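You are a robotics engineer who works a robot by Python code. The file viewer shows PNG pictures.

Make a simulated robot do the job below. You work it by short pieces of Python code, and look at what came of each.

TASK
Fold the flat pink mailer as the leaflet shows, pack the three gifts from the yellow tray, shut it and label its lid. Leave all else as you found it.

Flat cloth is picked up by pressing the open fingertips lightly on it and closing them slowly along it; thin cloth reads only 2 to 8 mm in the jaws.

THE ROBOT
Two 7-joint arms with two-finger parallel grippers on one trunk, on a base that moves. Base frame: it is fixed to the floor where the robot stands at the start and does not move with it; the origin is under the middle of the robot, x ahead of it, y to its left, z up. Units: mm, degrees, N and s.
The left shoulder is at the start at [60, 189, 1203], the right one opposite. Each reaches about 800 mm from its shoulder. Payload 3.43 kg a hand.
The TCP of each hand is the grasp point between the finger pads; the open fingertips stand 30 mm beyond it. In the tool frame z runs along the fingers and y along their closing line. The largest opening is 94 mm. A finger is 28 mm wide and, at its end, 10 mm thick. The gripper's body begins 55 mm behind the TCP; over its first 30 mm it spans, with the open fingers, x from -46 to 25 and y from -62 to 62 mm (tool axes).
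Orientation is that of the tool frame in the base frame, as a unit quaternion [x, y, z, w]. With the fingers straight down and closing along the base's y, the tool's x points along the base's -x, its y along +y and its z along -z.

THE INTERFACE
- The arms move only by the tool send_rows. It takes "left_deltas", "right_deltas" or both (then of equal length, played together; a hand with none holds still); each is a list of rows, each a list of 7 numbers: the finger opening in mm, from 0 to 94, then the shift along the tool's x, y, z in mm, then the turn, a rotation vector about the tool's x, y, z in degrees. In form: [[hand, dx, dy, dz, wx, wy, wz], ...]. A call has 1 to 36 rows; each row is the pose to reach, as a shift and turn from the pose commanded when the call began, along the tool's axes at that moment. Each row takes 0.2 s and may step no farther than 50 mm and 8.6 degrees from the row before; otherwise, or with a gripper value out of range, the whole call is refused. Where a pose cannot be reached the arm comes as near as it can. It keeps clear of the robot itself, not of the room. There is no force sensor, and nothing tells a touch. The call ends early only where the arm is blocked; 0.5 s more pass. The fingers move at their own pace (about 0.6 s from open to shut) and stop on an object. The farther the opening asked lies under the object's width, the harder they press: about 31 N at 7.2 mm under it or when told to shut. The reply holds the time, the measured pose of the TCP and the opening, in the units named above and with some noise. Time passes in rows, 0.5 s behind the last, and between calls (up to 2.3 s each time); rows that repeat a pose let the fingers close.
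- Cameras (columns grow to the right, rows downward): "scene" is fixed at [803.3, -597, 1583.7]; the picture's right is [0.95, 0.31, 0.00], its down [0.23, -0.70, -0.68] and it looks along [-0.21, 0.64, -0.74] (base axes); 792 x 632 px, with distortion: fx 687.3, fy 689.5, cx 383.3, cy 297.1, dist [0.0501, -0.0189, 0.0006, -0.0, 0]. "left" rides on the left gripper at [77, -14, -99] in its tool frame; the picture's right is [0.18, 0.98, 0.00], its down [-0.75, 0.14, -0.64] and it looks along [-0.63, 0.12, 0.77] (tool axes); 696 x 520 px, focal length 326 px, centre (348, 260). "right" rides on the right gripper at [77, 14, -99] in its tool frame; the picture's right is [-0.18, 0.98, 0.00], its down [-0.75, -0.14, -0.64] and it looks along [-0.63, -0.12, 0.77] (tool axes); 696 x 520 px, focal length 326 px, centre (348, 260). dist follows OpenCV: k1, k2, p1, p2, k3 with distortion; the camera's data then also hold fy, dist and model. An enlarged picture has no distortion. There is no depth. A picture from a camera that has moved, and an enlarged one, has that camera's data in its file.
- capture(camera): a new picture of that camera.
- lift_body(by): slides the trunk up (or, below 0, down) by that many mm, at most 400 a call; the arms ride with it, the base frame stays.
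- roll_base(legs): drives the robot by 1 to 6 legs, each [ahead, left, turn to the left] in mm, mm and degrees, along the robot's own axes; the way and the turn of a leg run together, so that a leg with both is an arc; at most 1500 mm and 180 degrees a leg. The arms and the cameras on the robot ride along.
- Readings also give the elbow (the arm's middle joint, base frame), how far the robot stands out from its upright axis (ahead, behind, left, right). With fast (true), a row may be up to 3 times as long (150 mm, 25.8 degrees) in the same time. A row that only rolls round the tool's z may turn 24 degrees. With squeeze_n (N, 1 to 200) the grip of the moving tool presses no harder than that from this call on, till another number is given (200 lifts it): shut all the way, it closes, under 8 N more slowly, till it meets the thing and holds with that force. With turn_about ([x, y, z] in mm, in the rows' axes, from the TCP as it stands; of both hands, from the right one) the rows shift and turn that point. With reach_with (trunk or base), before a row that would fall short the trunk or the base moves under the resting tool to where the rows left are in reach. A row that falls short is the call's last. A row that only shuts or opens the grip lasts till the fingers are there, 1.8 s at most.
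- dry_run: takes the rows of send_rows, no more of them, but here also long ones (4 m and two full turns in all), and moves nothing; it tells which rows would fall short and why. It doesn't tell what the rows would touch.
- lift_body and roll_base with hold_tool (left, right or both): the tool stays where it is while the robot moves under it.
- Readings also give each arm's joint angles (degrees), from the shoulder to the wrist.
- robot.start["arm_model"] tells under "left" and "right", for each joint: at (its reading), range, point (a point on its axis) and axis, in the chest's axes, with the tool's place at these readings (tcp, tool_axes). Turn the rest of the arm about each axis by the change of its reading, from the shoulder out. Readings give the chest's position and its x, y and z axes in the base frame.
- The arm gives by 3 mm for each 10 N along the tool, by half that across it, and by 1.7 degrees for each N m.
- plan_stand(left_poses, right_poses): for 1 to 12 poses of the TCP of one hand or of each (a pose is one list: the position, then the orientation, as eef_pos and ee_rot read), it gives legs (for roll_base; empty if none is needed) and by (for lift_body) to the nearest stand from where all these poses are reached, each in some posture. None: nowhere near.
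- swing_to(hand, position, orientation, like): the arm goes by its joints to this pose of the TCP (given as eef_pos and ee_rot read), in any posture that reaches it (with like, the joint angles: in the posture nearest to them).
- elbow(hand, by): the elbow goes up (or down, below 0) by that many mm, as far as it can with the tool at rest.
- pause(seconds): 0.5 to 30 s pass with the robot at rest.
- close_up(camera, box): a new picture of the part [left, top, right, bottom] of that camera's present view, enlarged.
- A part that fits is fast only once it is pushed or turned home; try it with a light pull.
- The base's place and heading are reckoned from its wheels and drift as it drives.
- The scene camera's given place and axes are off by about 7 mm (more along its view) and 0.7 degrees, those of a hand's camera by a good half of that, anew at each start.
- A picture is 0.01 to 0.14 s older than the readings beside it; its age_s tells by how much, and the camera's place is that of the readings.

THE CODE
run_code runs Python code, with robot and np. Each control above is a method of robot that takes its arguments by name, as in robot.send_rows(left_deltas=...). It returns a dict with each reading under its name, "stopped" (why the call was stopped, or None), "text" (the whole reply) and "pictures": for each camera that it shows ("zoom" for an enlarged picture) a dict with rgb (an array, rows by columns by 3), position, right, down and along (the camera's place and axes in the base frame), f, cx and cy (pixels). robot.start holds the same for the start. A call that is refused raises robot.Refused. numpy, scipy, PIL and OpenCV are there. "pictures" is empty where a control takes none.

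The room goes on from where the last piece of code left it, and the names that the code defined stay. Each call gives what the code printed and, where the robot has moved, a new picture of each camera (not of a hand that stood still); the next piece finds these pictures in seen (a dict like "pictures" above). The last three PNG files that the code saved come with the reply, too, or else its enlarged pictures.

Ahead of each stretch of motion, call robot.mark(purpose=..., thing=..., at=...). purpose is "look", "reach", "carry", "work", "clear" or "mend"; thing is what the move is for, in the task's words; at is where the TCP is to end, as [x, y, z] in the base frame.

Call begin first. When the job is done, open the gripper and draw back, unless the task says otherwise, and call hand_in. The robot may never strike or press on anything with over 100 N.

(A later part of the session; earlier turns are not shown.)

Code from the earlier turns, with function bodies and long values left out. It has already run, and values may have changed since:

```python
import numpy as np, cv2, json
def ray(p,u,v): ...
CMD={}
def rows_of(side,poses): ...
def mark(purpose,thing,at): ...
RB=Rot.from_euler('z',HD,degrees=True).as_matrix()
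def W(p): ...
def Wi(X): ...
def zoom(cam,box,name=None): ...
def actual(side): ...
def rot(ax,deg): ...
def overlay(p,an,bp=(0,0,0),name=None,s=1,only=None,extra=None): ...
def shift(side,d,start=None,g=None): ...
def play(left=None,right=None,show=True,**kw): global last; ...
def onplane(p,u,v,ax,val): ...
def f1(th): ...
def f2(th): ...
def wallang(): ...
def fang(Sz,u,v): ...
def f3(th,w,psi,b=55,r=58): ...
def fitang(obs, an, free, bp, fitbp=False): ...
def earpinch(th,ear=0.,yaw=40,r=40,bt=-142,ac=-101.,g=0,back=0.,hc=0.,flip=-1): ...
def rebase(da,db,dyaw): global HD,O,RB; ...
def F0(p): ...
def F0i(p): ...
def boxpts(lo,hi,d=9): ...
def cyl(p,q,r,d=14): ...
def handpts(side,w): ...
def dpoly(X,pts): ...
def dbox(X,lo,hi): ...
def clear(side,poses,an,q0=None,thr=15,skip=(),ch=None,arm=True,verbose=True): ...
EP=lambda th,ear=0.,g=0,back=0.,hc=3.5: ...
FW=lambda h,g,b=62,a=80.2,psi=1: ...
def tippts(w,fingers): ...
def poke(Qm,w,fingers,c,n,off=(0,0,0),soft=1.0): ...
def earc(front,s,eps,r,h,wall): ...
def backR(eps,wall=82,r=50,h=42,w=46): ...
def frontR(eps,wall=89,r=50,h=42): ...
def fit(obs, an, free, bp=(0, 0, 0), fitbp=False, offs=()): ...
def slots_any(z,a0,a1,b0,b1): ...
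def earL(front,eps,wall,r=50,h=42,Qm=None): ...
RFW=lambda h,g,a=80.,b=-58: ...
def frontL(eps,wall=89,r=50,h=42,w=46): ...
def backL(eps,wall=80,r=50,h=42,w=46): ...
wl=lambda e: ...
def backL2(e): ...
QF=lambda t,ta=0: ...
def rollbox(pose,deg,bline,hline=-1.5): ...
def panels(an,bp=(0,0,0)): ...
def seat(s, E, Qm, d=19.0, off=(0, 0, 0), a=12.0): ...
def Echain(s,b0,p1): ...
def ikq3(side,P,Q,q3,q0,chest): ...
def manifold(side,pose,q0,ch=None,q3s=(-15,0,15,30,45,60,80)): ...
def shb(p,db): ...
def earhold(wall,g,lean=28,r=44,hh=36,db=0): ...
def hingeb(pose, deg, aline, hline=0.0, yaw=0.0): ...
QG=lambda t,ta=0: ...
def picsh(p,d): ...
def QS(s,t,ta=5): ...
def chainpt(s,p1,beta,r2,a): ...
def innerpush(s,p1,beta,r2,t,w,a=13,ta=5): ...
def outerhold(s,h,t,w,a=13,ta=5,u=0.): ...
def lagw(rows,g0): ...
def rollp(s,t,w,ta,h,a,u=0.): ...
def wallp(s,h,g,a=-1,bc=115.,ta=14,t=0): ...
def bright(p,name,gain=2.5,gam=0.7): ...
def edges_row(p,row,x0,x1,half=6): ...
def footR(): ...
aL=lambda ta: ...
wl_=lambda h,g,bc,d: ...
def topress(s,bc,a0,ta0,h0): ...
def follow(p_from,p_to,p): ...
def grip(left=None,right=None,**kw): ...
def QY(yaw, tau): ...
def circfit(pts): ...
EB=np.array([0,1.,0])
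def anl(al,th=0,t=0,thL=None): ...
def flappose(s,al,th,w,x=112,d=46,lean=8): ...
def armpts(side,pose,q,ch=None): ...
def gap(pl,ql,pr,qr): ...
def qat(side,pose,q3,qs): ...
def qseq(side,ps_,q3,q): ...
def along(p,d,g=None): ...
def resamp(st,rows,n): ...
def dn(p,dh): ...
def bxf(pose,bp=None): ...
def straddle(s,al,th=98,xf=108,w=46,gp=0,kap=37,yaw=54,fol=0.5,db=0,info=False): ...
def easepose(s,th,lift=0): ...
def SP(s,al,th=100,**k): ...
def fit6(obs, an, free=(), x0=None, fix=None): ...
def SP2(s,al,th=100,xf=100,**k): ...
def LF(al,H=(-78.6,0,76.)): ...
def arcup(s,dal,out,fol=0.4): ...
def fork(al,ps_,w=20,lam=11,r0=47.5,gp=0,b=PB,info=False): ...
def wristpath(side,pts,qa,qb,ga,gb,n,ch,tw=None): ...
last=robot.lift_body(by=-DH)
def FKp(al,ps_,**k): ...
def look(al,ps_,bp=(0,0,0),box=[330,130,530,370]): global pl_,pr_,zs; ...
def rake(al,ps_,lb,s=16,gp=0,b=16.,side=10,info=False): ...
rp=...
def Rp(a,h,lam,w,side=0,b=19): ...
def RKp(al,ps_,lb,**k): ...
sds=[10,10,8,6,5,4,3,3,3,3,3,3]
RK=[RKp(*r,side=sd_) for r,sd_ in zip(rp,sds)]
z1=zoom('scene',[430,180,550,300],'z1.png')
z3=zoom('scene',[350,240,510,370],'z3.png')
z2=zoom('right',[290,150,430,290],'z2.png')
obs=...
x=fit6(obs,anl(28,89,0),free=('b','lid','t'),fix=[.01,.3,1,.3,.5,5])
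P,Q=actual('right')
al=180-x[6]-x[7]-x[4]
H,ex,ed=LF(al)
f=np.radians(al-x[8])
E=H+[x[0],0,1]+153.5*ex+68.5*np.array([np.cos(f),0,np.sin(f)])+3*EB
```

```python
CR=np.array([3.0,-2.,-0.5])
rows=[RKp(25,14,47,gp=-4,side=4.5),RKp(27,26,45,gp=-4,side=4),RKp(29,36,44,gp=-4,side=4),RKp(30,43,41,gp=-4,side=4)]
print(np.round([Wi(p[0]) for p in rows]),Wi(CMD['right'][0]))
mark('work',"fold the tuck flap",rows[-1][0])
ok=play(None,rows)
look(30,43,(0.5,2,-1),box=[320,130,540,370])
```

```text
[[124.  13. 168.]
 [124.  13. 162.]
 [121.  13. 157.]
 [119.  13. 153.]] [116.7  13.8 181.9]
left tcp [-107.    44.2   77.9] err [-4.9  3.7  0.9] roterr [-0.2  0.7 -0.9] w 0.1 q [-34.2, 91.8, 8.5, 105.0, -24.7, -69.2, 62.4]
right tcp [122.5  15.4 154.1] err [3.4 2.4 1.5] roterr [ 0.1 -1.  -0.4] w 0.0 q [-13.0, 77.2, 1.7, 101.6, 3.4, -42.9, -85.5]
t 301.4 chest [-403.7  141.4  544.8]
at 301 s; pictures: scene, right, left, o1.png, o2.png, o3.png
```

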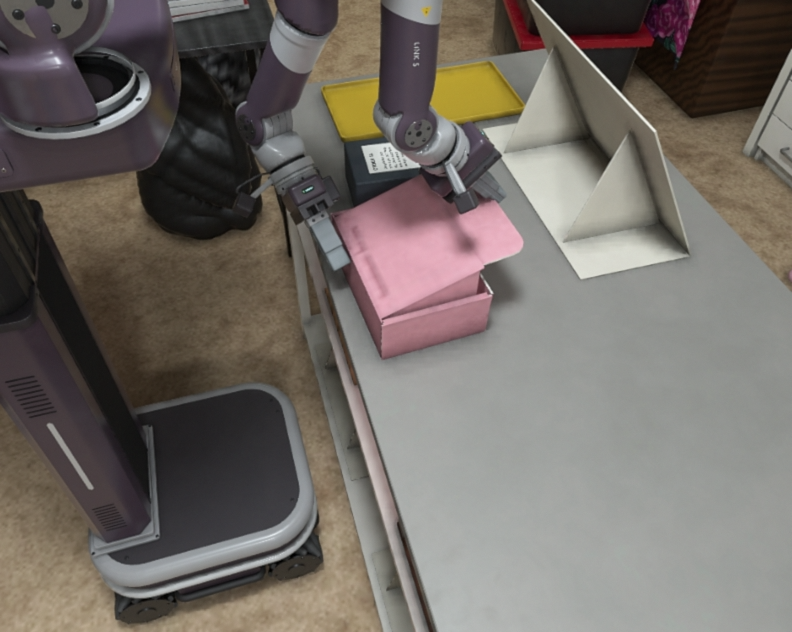

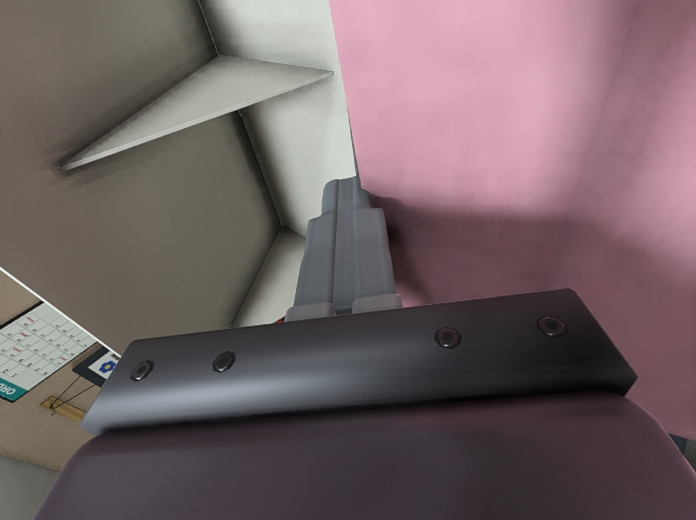

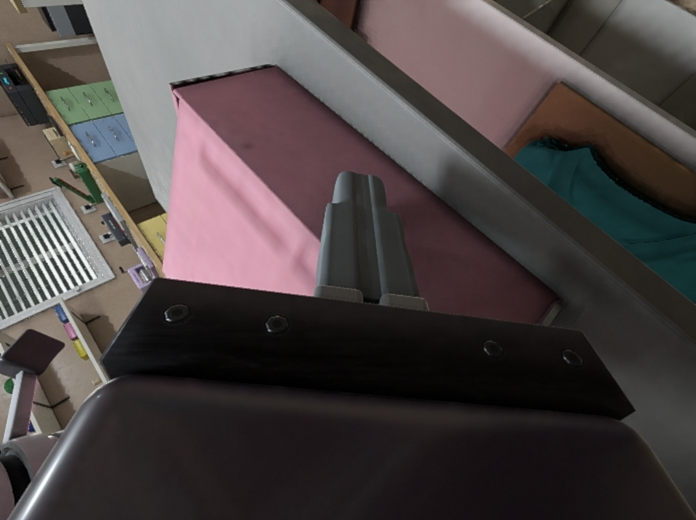

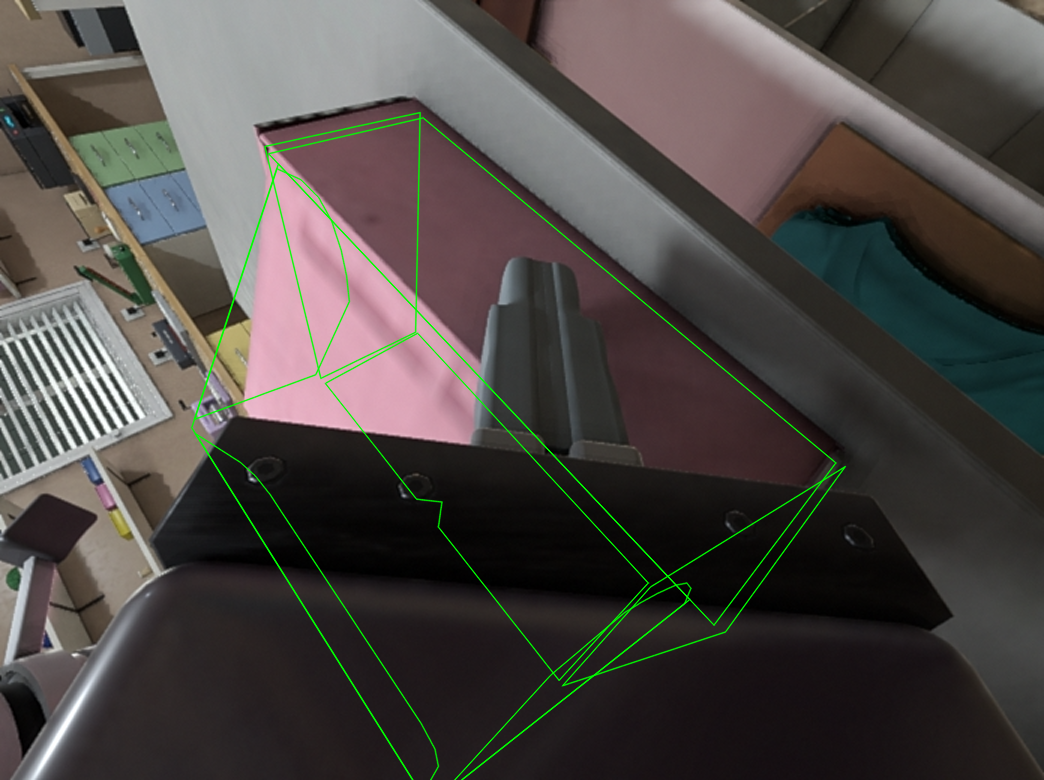

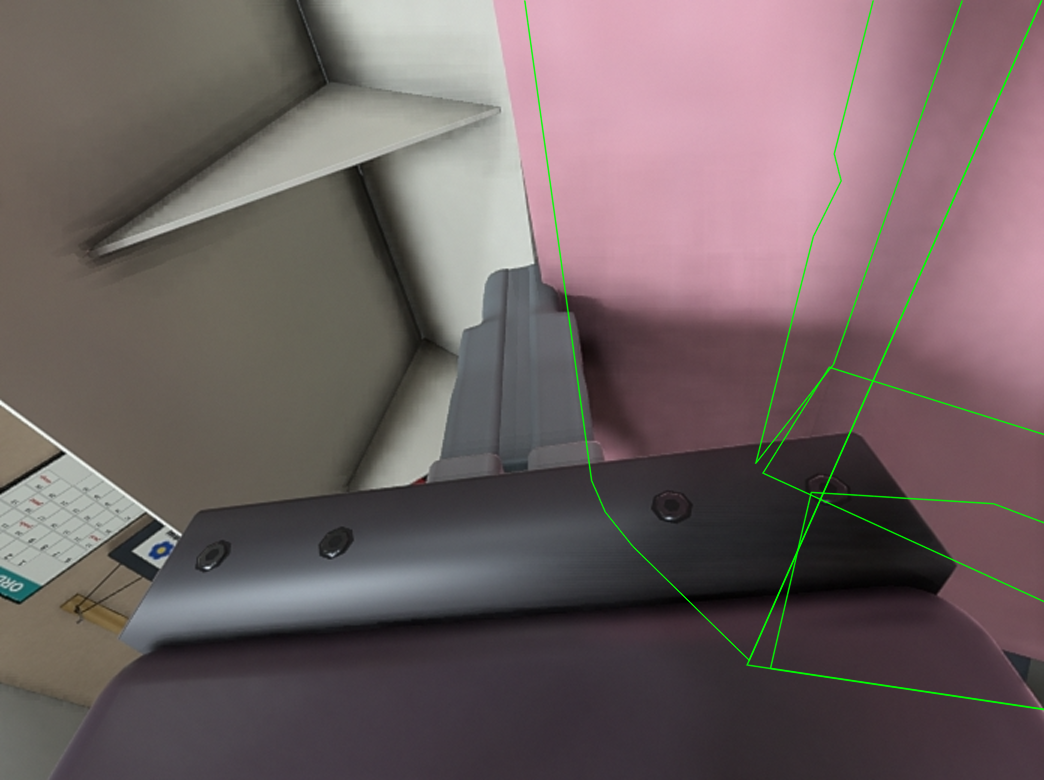

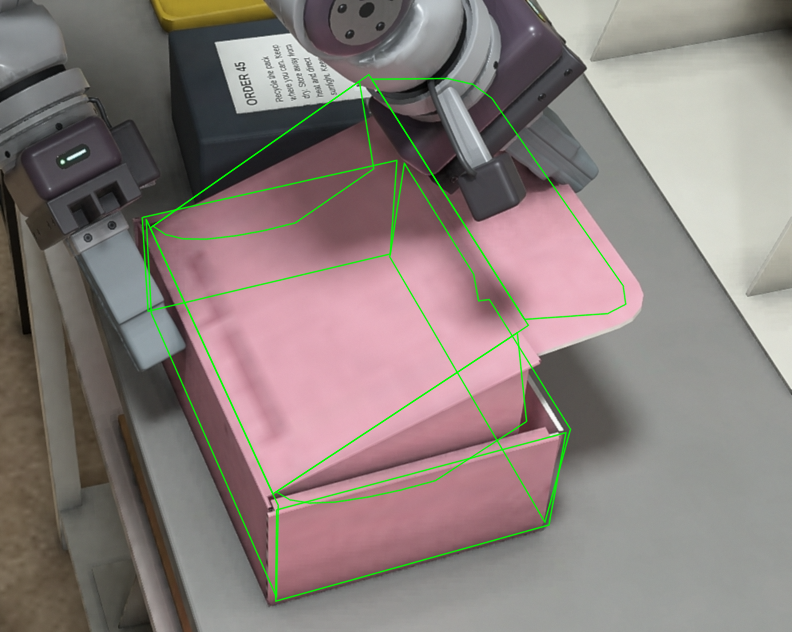

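```python
z1=zoom('scene',[430,190,550,310],'z1.png'); z3=zoom('scene',[350,240,510,370],'z3.png'); z2=zoom('right',[290,150,430,290],'z2.png')
```

```text
at 301 s; pictures: z1.png, z3.png, z2.png
```

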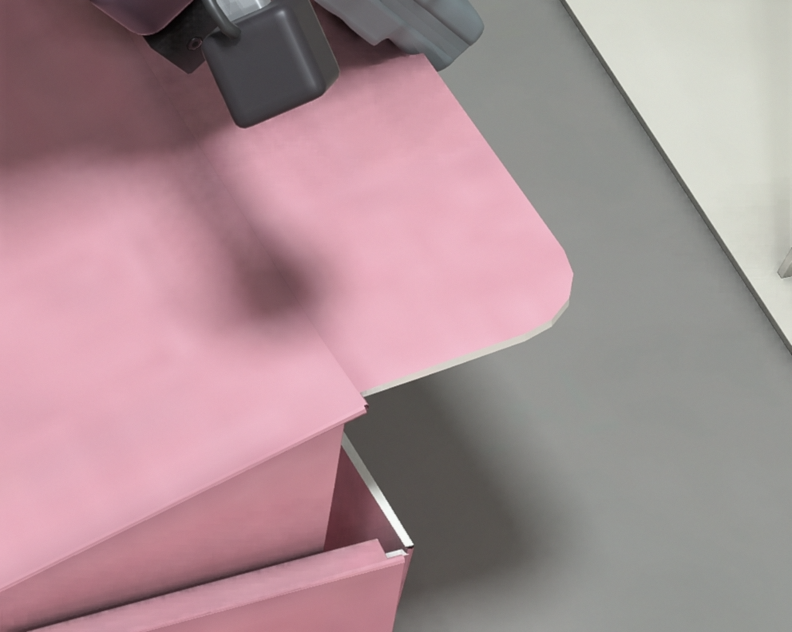

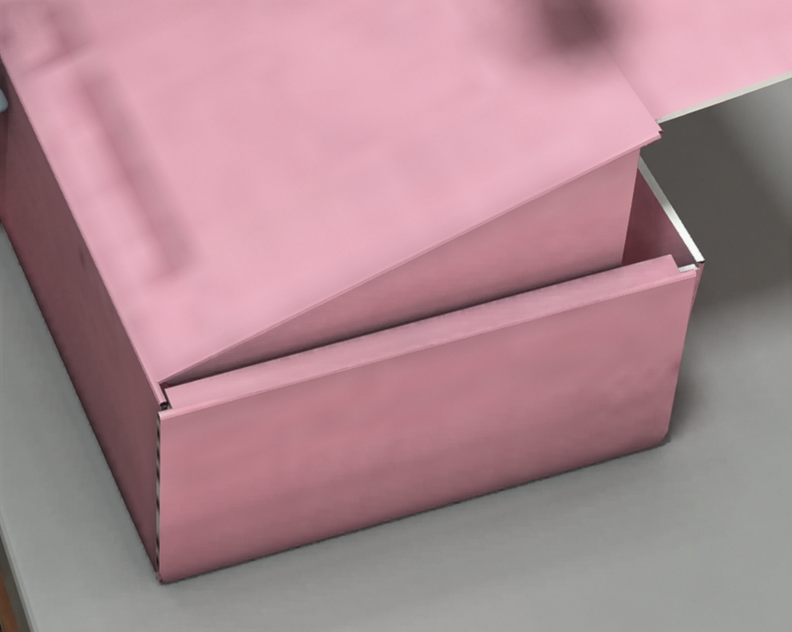

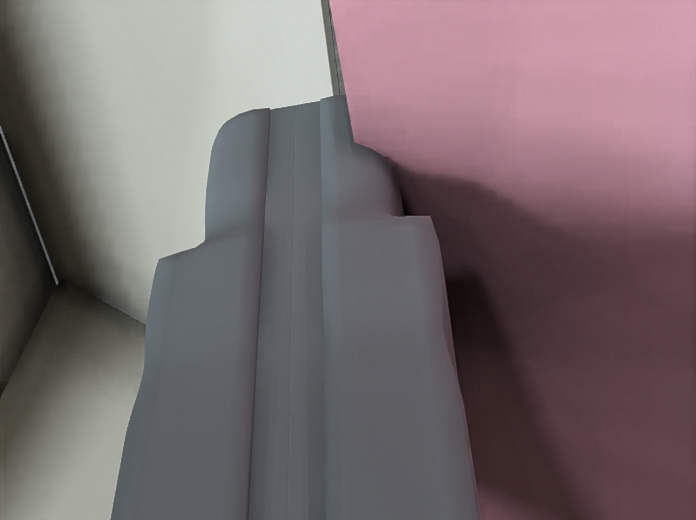

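```python
obs=[(z3,(-80.3,-119.5,-1),160,583),(z3,(80.3,-119.5,-1),668,441),(z3,(-80.3,-120.5,76),160,415),(z3,('b',2),163,405),(z3,('lid',2),661,130),(z1,('lid',2),367,406),(z1,('f',5),411,546),(z1,('t',6),524,339),(z1,('t',4),563,246)]
x=fit6(obs,anl(20,89,8),free=('b','lid','t'),fix=[.01,.3,1,.3,.5,5]); print('alpha',180-x[6]-x[7]-x[4],'psi',x[8])
P,Q=actual('right')
for u,v in ((352,141),(400,180)):
    o,d=ray(z2,u,v); o=Q.T@(o-P); d=Q.T@d; print((o+d*(13.9-o[0])/d[0]).round(1))
al=180-x[6]-x[7]-x[4]; H,ex,ed=LF(al); f=np.radians(al-x[8]); E=H+[x[0],0,1]+153.5*ex+68.5*np.array([np.cos(f),0,np.sin(f)])+3*EB; print(E,Q.T@(W(E)-P))
print(last['text'])
```

```text
abh,yaw,pitch,roll [-3.5  2.   0.2 -1.1 -0.4  0. ] {'b': np.float64(90.9), 'lid': np.float64(70.9), 't': np.float64(9.2)} res [ 0.3  0.4 -0.5  0.3  0.4  0.6  0.3 -0.9 -1.1  0.7 -1.3  0.3  0.  -0.3  1.4 -2.4  0.5  1.7]
alpha 18.60348767373087 psi 9.196873263584807
[13.9  6.2 19.1]
[13.9 10.7  9.3]
[131.    3.  137.2] [13.7  5.  17.4]
time: 301.4
left_eef_pos: [501.3, 93.3, 876.8]
left_ee_rot: [-0.353, 0.847, -0.321, 0.234]
left_width: 0.1
left_joint angles: [-34.2, 91.8, 8.5, 105.0, -24.7, -69.2, 62.4]
left_elbow: [454.8, 168.6, 1277.2]
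right_eef_pos: [696.8, 215.9, 954.3]
right_ee_rot: [0.847, -0.391, 0.125, -0.337]
right_width: 0.0
right_joint angles: [-13.0, 77.2, 1.7, 101.6, 3.4, -42.9, -85.5]
right_elbow: [576.9, 93.0, 1378.1]
right joints allow a turn about the tool's z of: [250.0, -80.0]
trunk travel left (down, up): [-917.0, 73.0]
robot x, y, heading: [206.5, -19.3, 35.0]
stands out: [567.0, 249.0, 280.0, 268.0]
chest position: [210.5, -21.9, 1344.5]
chest axes: [[0.8164, 0.5775, -0.002], [-0.5775, 0.8164, 0.0002], [0.0018, 0.001, 1.0]]
at 301 s; pictures: none, as the robot has not moved
```

```python
rows=[RKp(29,47,39.5,gp=-4,side=3.5),RKp(28.5,51,38,gp=-4,side=3.3),RKp(28,55,36,gp=-4,side=3)]
print(np.round([Wi(p[0]) for p in rows]),Wi(CMD['right'][0]))
mark('work',"fold the tuck flap",rows[-1][0])
ok=play(None,rows)
look(26,48,(-1,2,-1),box=[320,130,540,370])
```

```text
[[119.  13. 145.]
 [119.  13. 139.]
 [117.  13. 133.]] [119.1  13.  152.6]
left tcp [-105.4   43.9   79. ] err [-3.3  3.4  2. ] roterr [-0.2  0.6 -0.6] w 0.1 q [-34.1, 91.8, 8.4, 104.9, -24.7, -69.1, 62.4]
right tcp [116.3  16.  133.2] err [-1.2  2.8  0.3] roterr [-0.1 -0.8 -0.1] w 0.0 q [-13.2, 79.5, 1.0, 98.5, 4.6, -35.9, -86.2]
t 302.4 chest [-405.5  141.1  545.3]
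at 303 s; pictures: scene, right, o1.png, o2.png, o3.png
```

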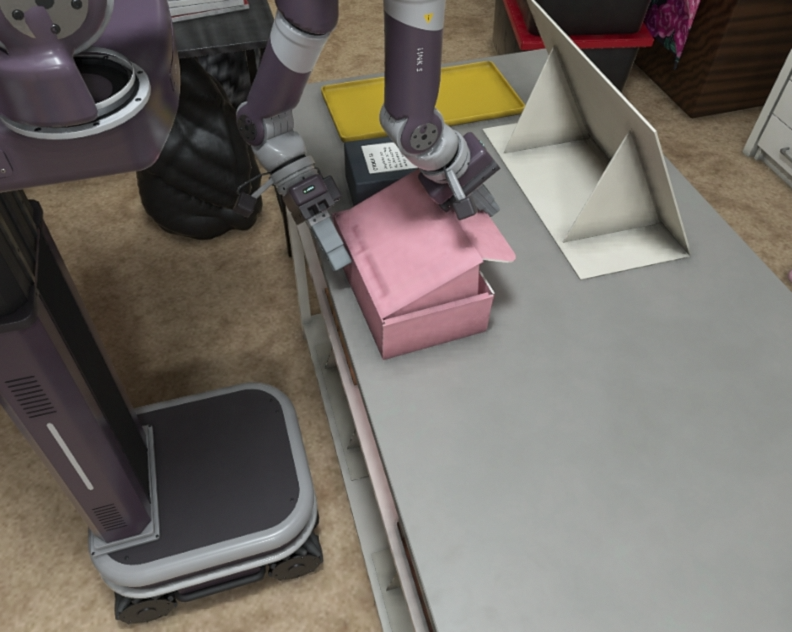

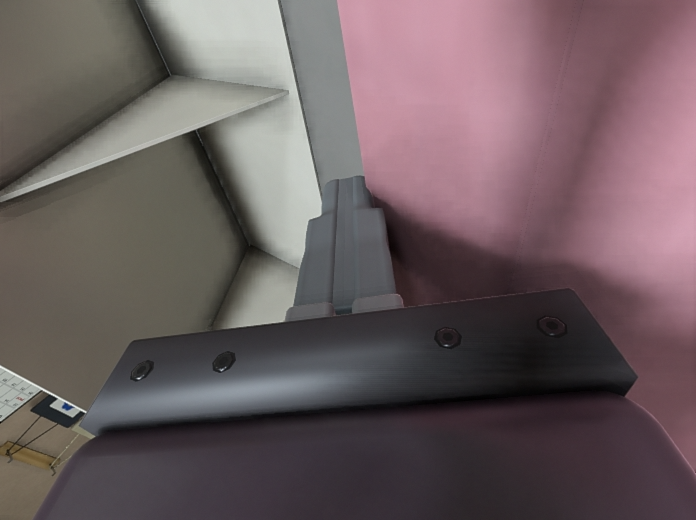

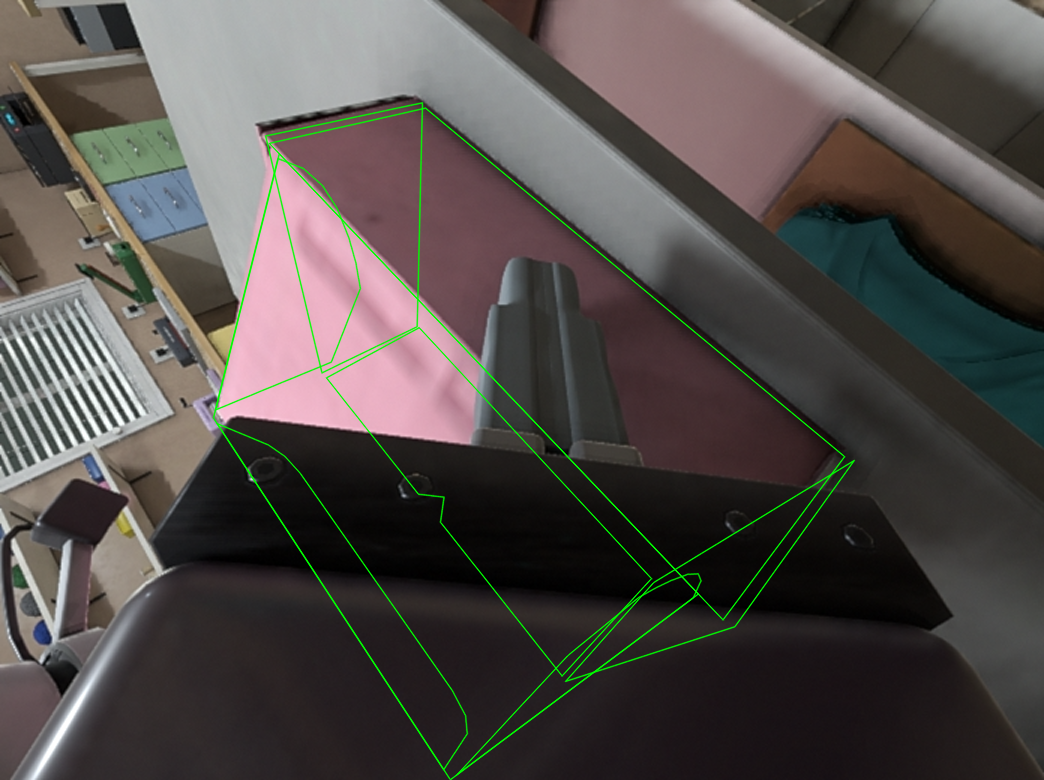

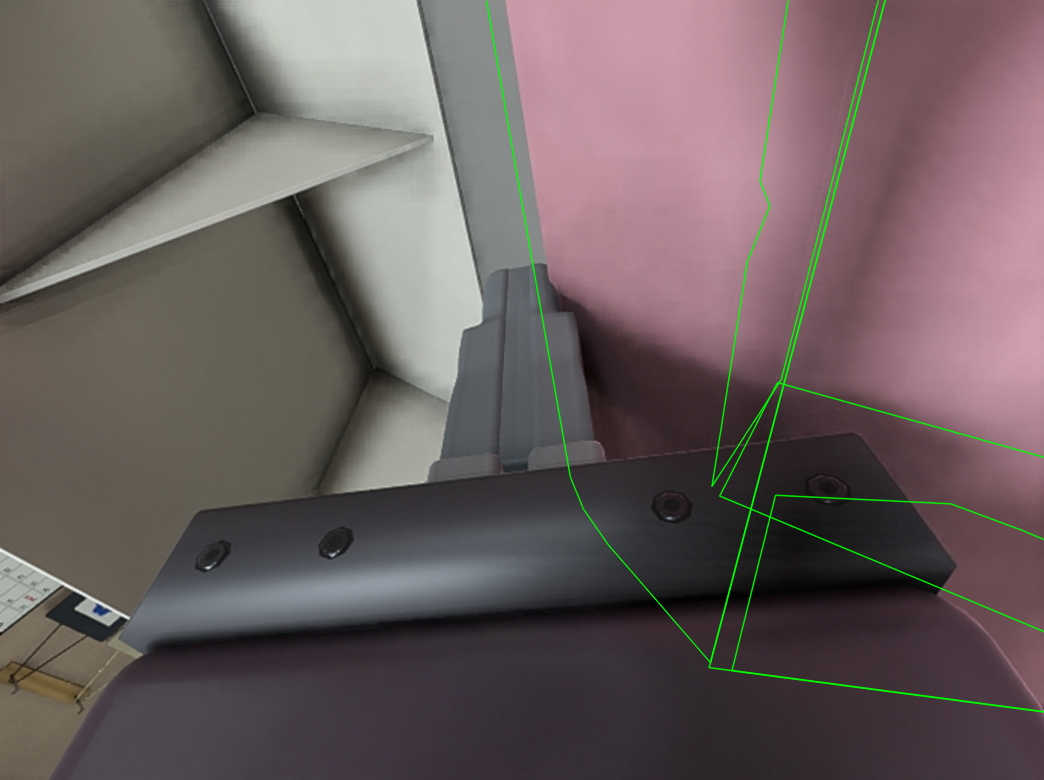

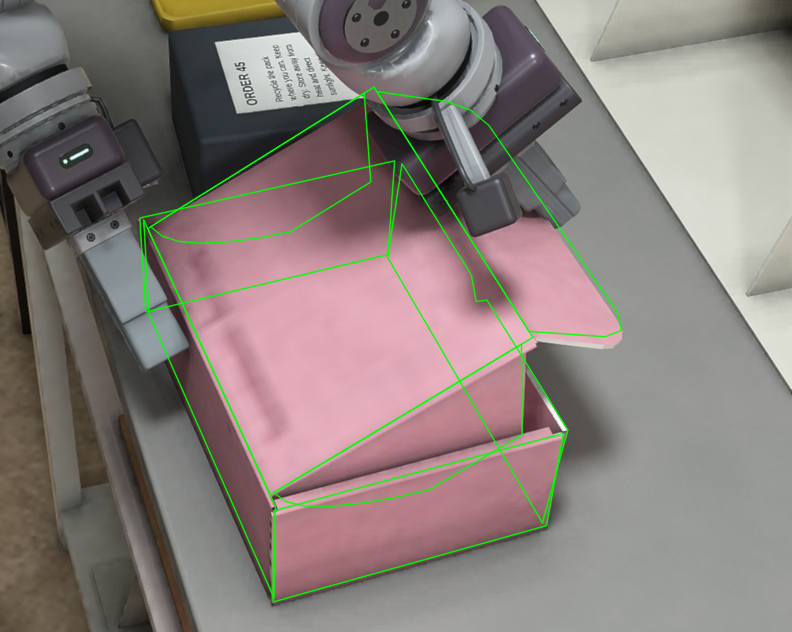

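```python
z1=zoom('scene',[430,190,550,310],'z1.png'); z2=zoom('right',[290,150,430,290],'z2.png')
P,Q=actual('right')
for al,ps_ in ((24.5,49),(25,52),(24,48)):
    H,ex,ed=LF(al); f=np.radians(al-ps_); E=H+[-2,0,1]+153.5*ex+68.5*np.array([np.cos(f),0,np.sin(f)])+3*EB; print(E,Q.T@(W(E)-P))
overlay(z1,anl(24.5,89,50),(-2,2,-1),name='o1.png',only=['lid','t','dR','f'])
```

```text
[121.4   3.  112.2] [13.9  8.4 19.1]
[119.6   3.  110.8] [13.9 10.8 19.1]
[122.2   3.  111.6] [14.   8.2 20.1]
at 303 s; pictures: z1.png, z2.png, o1.png
```

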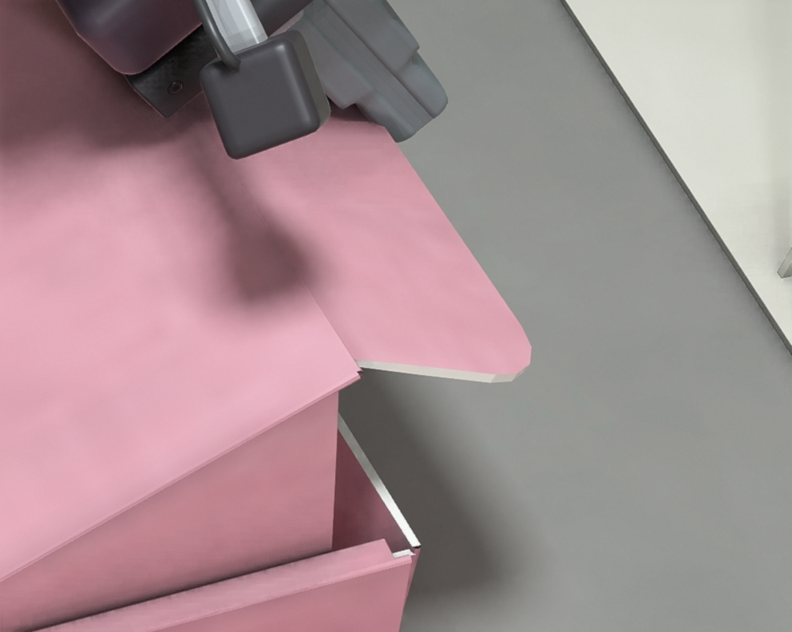

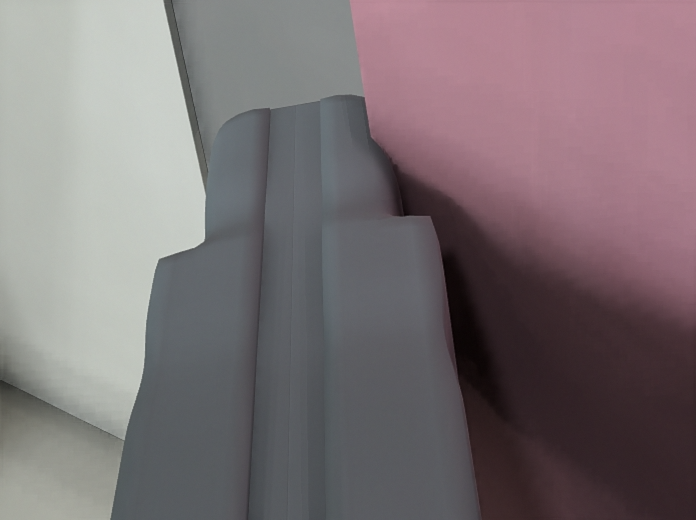

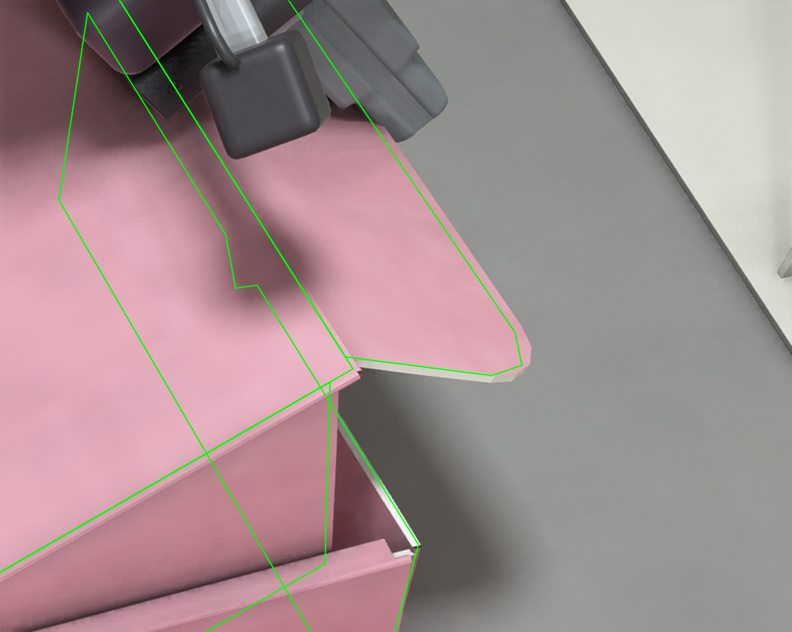

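```python
CR=np.array([0.5,-2.,0.])
rp2=[(25.5,54,30),(28,61,23),(31,69,17),(33,77,11),(35,85,5),(36,92,0),(37,98,-4)]
rows=[RKp(*r,gp=-1.5,s=11,side=3) for r in rp2]
print(np.round([Wi(p[0]) for p in rows]).tolist(),Wi(CMD['right'][0]))
clear('right',rows,[anl(a,89,p) for a,p,_ in rp2],thr=20,arm=False)
txt=robot.dry_run(right_deltas=rows_of('right',rows))['text']; print(txt)
if 'every row' in txt:
    mark('work',"fold the tuck flap",rows[-1][0])
    ok=play(None,rows)
    look(37,98,(-1,2,-1),box=[320,130,540,370])
```

```text
[[119.0, 13.0, 132.0], [115.0, 13.0, 133.0], [110.0, 13.0, 135.0], [105.0, 13.0, 134.0], [99.0, 13.0, 132.0], [94.0, 13.0, 130.0], [88.0, 13.0, 128.0]] [117.5  13.3 132.9]
right 7 rows; near: {('fing', 't'): (-1.5, 0), ('body', 'lid'): (12.4, 0), ('body', 't'): (13.8, 0)} 
every row is in reach
left tcp [-103.    43.3   78.3] err [-0.9  2.8  1.4] roterr [-0.3  0.3 -0.3] w 0.1 q [-34.2, 91.8, 8.4, 104.8, -24.2, -69.3, 62.3]
right tcp [ 83.2  14.3 127.7] err [-5.1  1.3 -0.3] roterr [-0.1  0.  -0.1] w 0.0 q [-11.2, 85.0, -9.7, 81.1, 7.3, 27.2, -89.2]
t 305.5 chest [-404.5  140.9  544.7]
at 305 s; pictures: scene, right, o1.png, o2.png, o3.png
```

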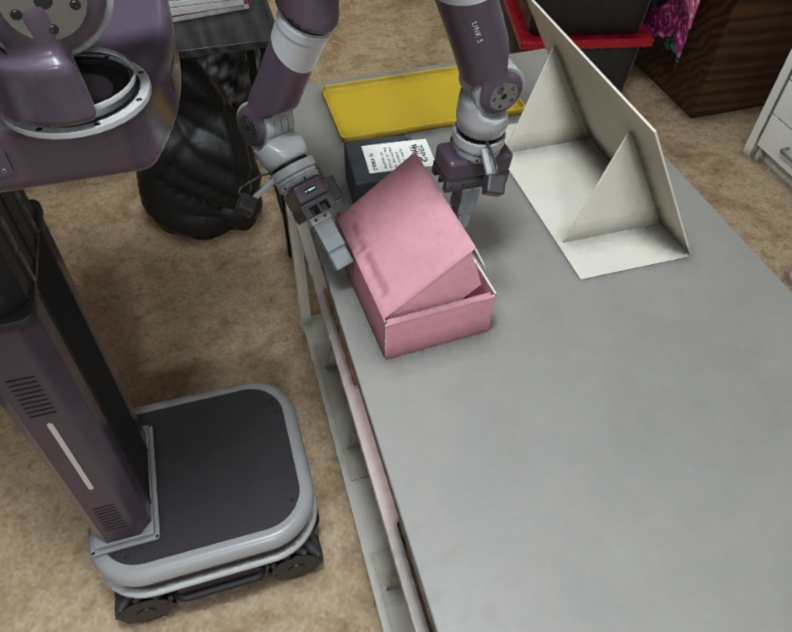

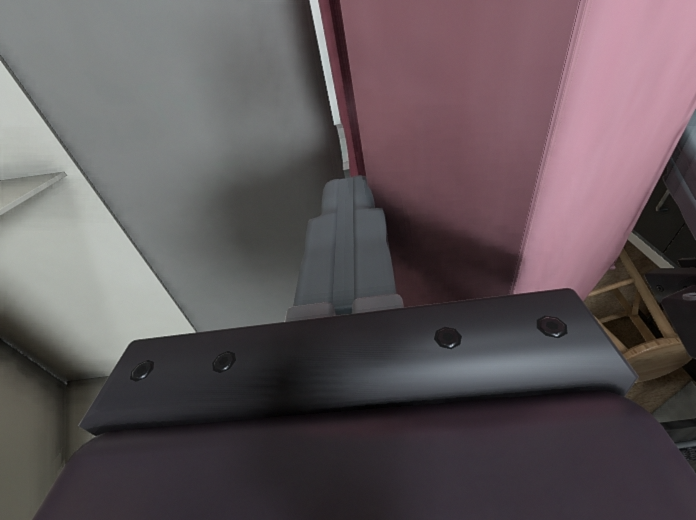

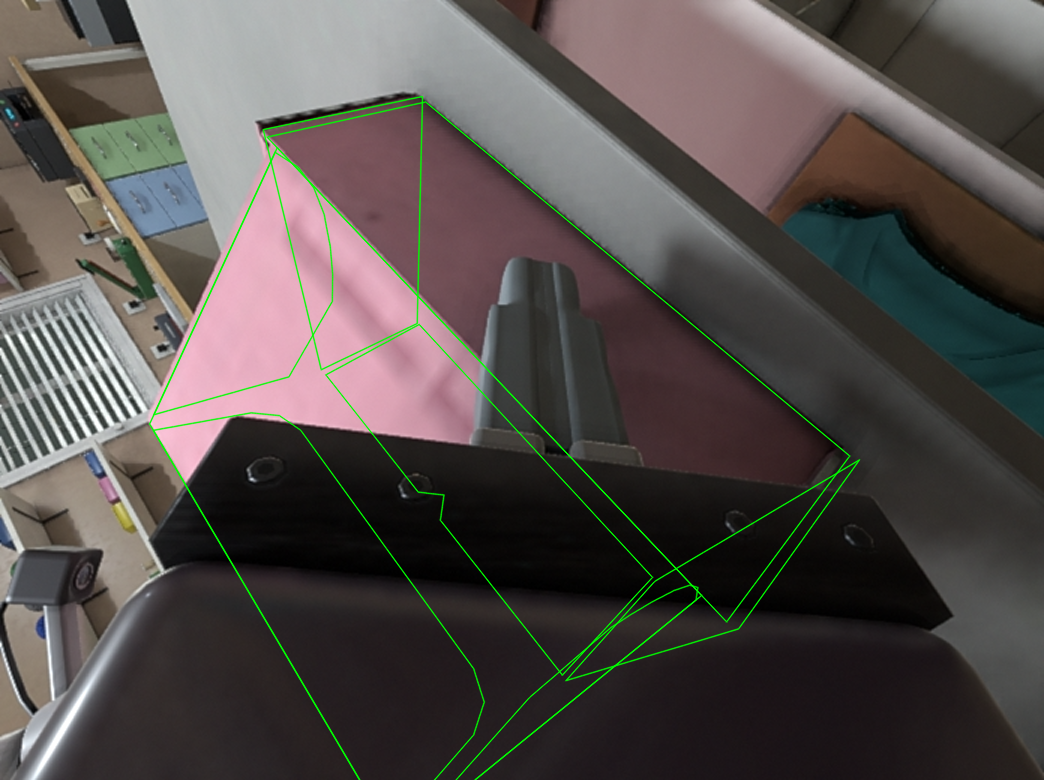

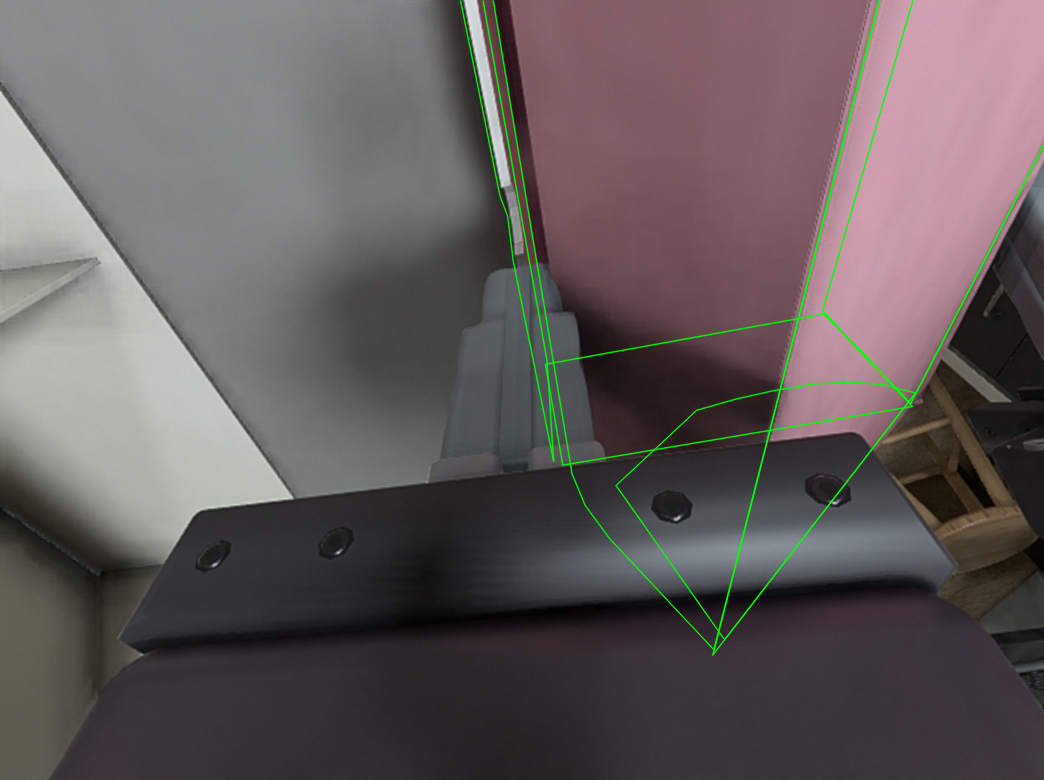

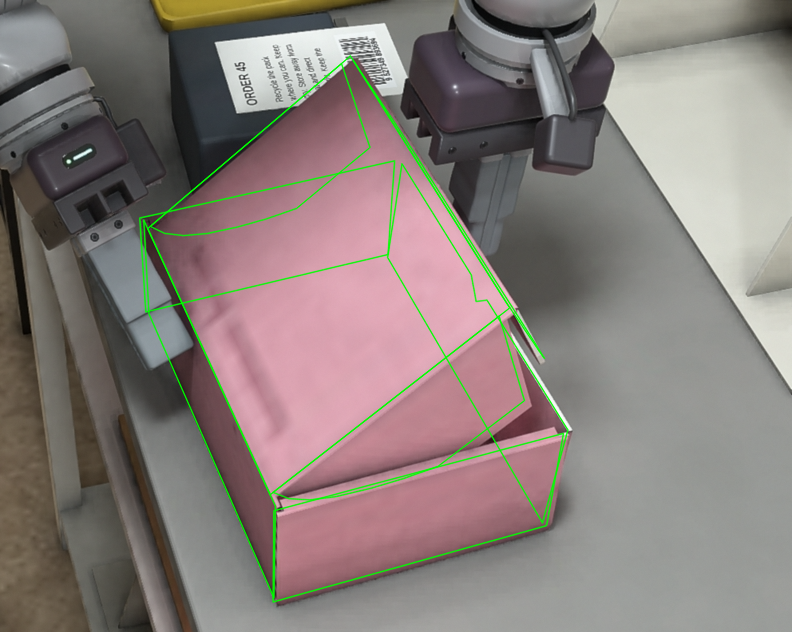

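```python
CR=np.array([5.5,-2.,0.])
rp3=[(37,94,-4),(37,84,-4),(37,74,-4)]
rows=[RKp(*r,gp=-0.5,s=11,side=3) for r in rp3]
print(np.round([Wi(p[0]) for p in rows]).tolist(),Wi(CMD['right'][0]))
mark('work',"ease the tuck flap back to take it higher",rows[-1][0])
ok=play(None,rows)
look(37,75,(1,1,-0.5),box=[320,130,540,370])
```

```text
[[98.0, 13.0, 130.0], [107.0, 13.0, 138.0], [115.0, 13.0, 146.0]] [ 88.3  13.  128. ]
left tcp [-102.4   43.2   78.5] err [-0.3  2.7  1.6] roterr [-0.3  0.2 -0.2] w 0.1 q [-34.2, 91.8, 8.3, 104.7, -24.1, -69.3, 62.3]
right tcp [111.4  14.5 146.8] err [-3.9  1.5  0.6] roterr [-0.1 -0.  -0.1] w 0.0 q [-10.7, 85.9, -11.7, 75.3, 5.9, 34.2, -88.1]
t 306.7 chest [-404.7  140.9  544.7]
at 307 s; pictures: scene, right, o1.png, o2.png, o3.png
```

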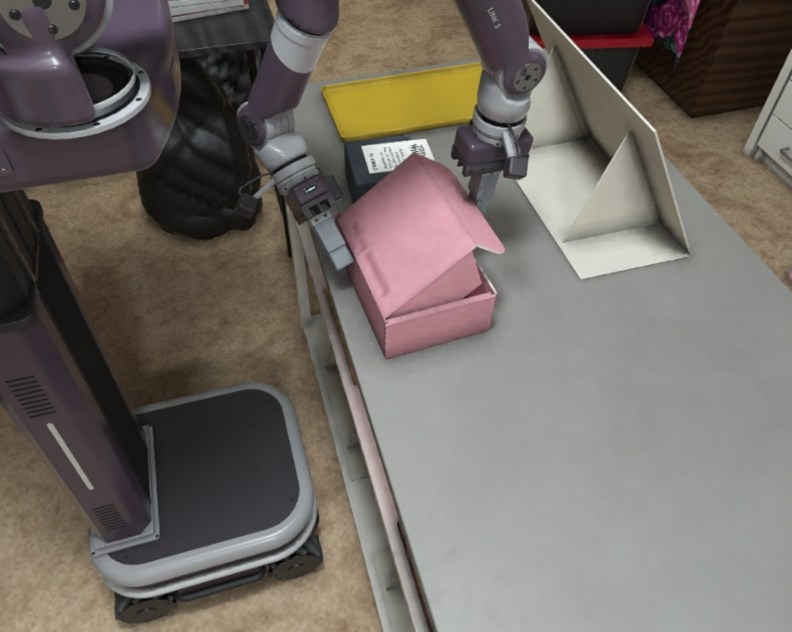

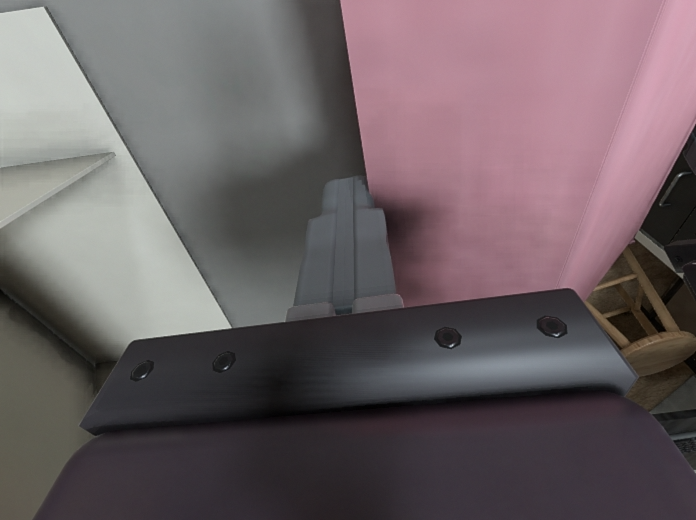

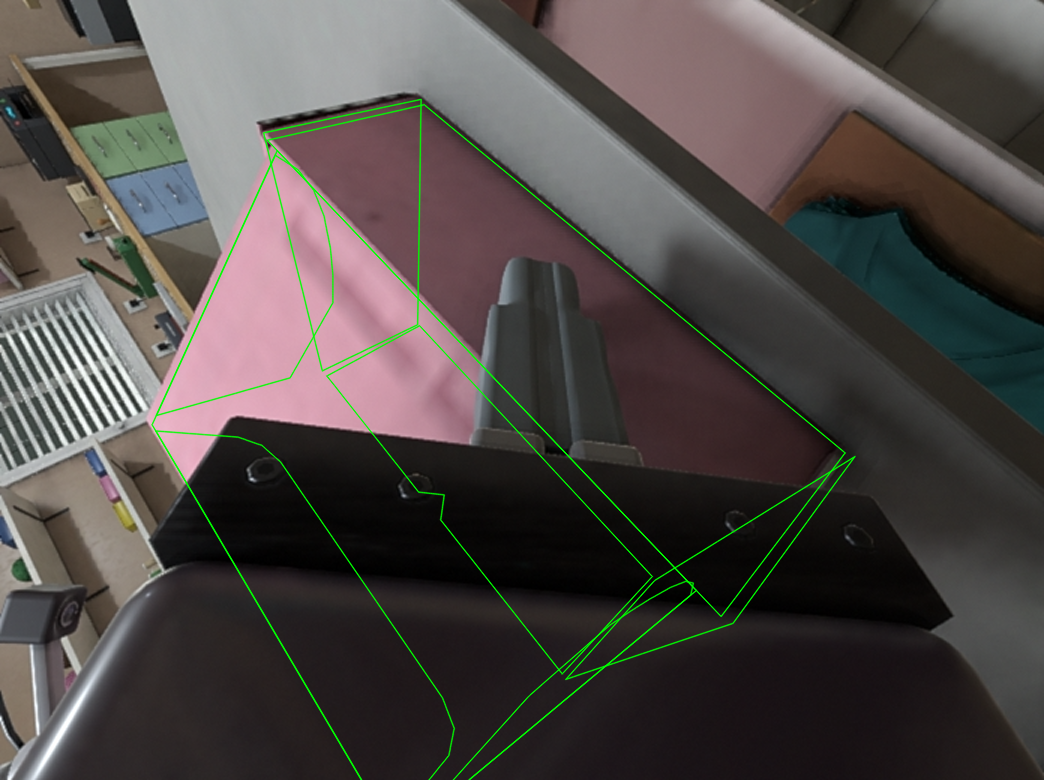

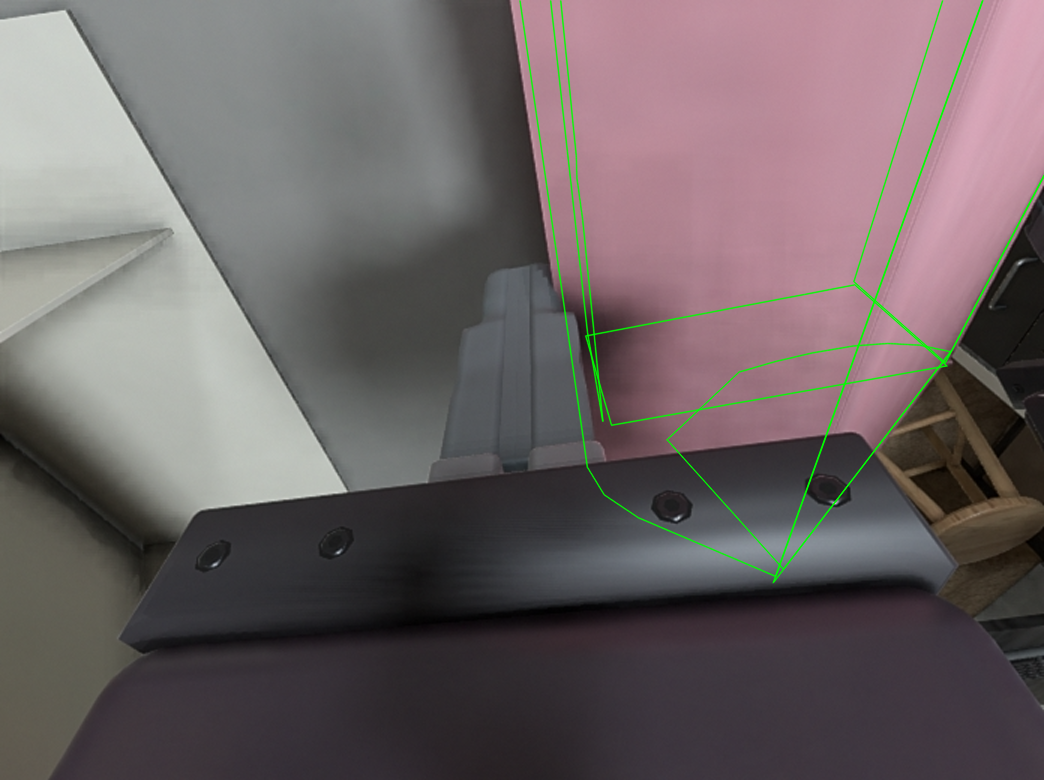

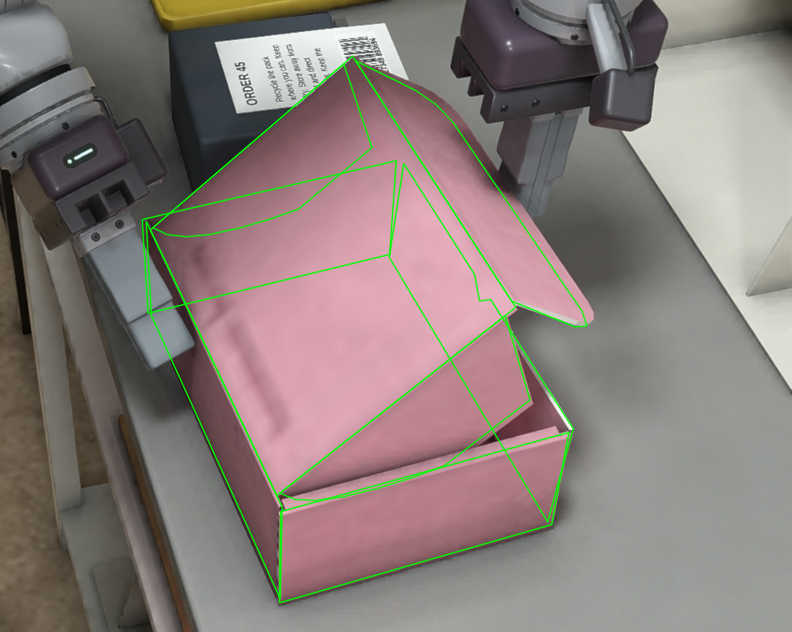

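```python
CR=np.array([5.2,-1.5,0.])
def FC(al,ps_,lam,gp=0,r0=49): 
    p=fork(al,ps_,w=0,lam=lam,r0=r0,gp=gp,b=18); return shift('right',CR+[0,0,-1.5],start=(p[0],RB@rot('a',3)@RB.T@p[1],0.))
rows=[RKp(37.5,62,-4,gp=0,s=10,side=3),RKp(37.5,52,-4,gp=1,s=8,side=3),RKp(37.5,45,-4,gp=2,s=0,side=3),FC(37.5,47,5,gp=13,r0=66),FC(37.5,47,6,gp=9)]
print(np.round([Wi(p[0]) for p in rows]).tolist(),Wi(CMD['right'][0]))
mark('reach',"the tuck flap's face",rows[-1][0])
ok=play(None,rows)
look(37.5,48,(1,1,-0.5),box=[320,130,540,370])
```

```text
[[122.0, 13.0, 161.0], [127.0, 13.0, 174.0], [130.0, 13.0, 190.0], [119.0, 17.0, 203.0], [102.0, 17.0, 202.0]] [115.3  13.  146.2]
left tcp [-102.5   43.2   79.2] err [-0.4  2.7  2.2] roterr [-0.3  0.1 -0.2] w 0.1 q [-34.2, 91.8, 8.3, 104.7, -24.1, -69.3, 62.3]
right tcp [ 96.9  19.1 200.5] err [-4.7  2.6 -1.4] roterr [-0.2 -0.1  0.2] w 0.0 q [-11.4, 76.2, -10.9, 83.8, 5.8, 36.6, -87.7]
t 308.0 chest [-404.7  140.9  544.7]
at 308 s; pictures: scene, right, o1.png, o2.png, o3.png
```

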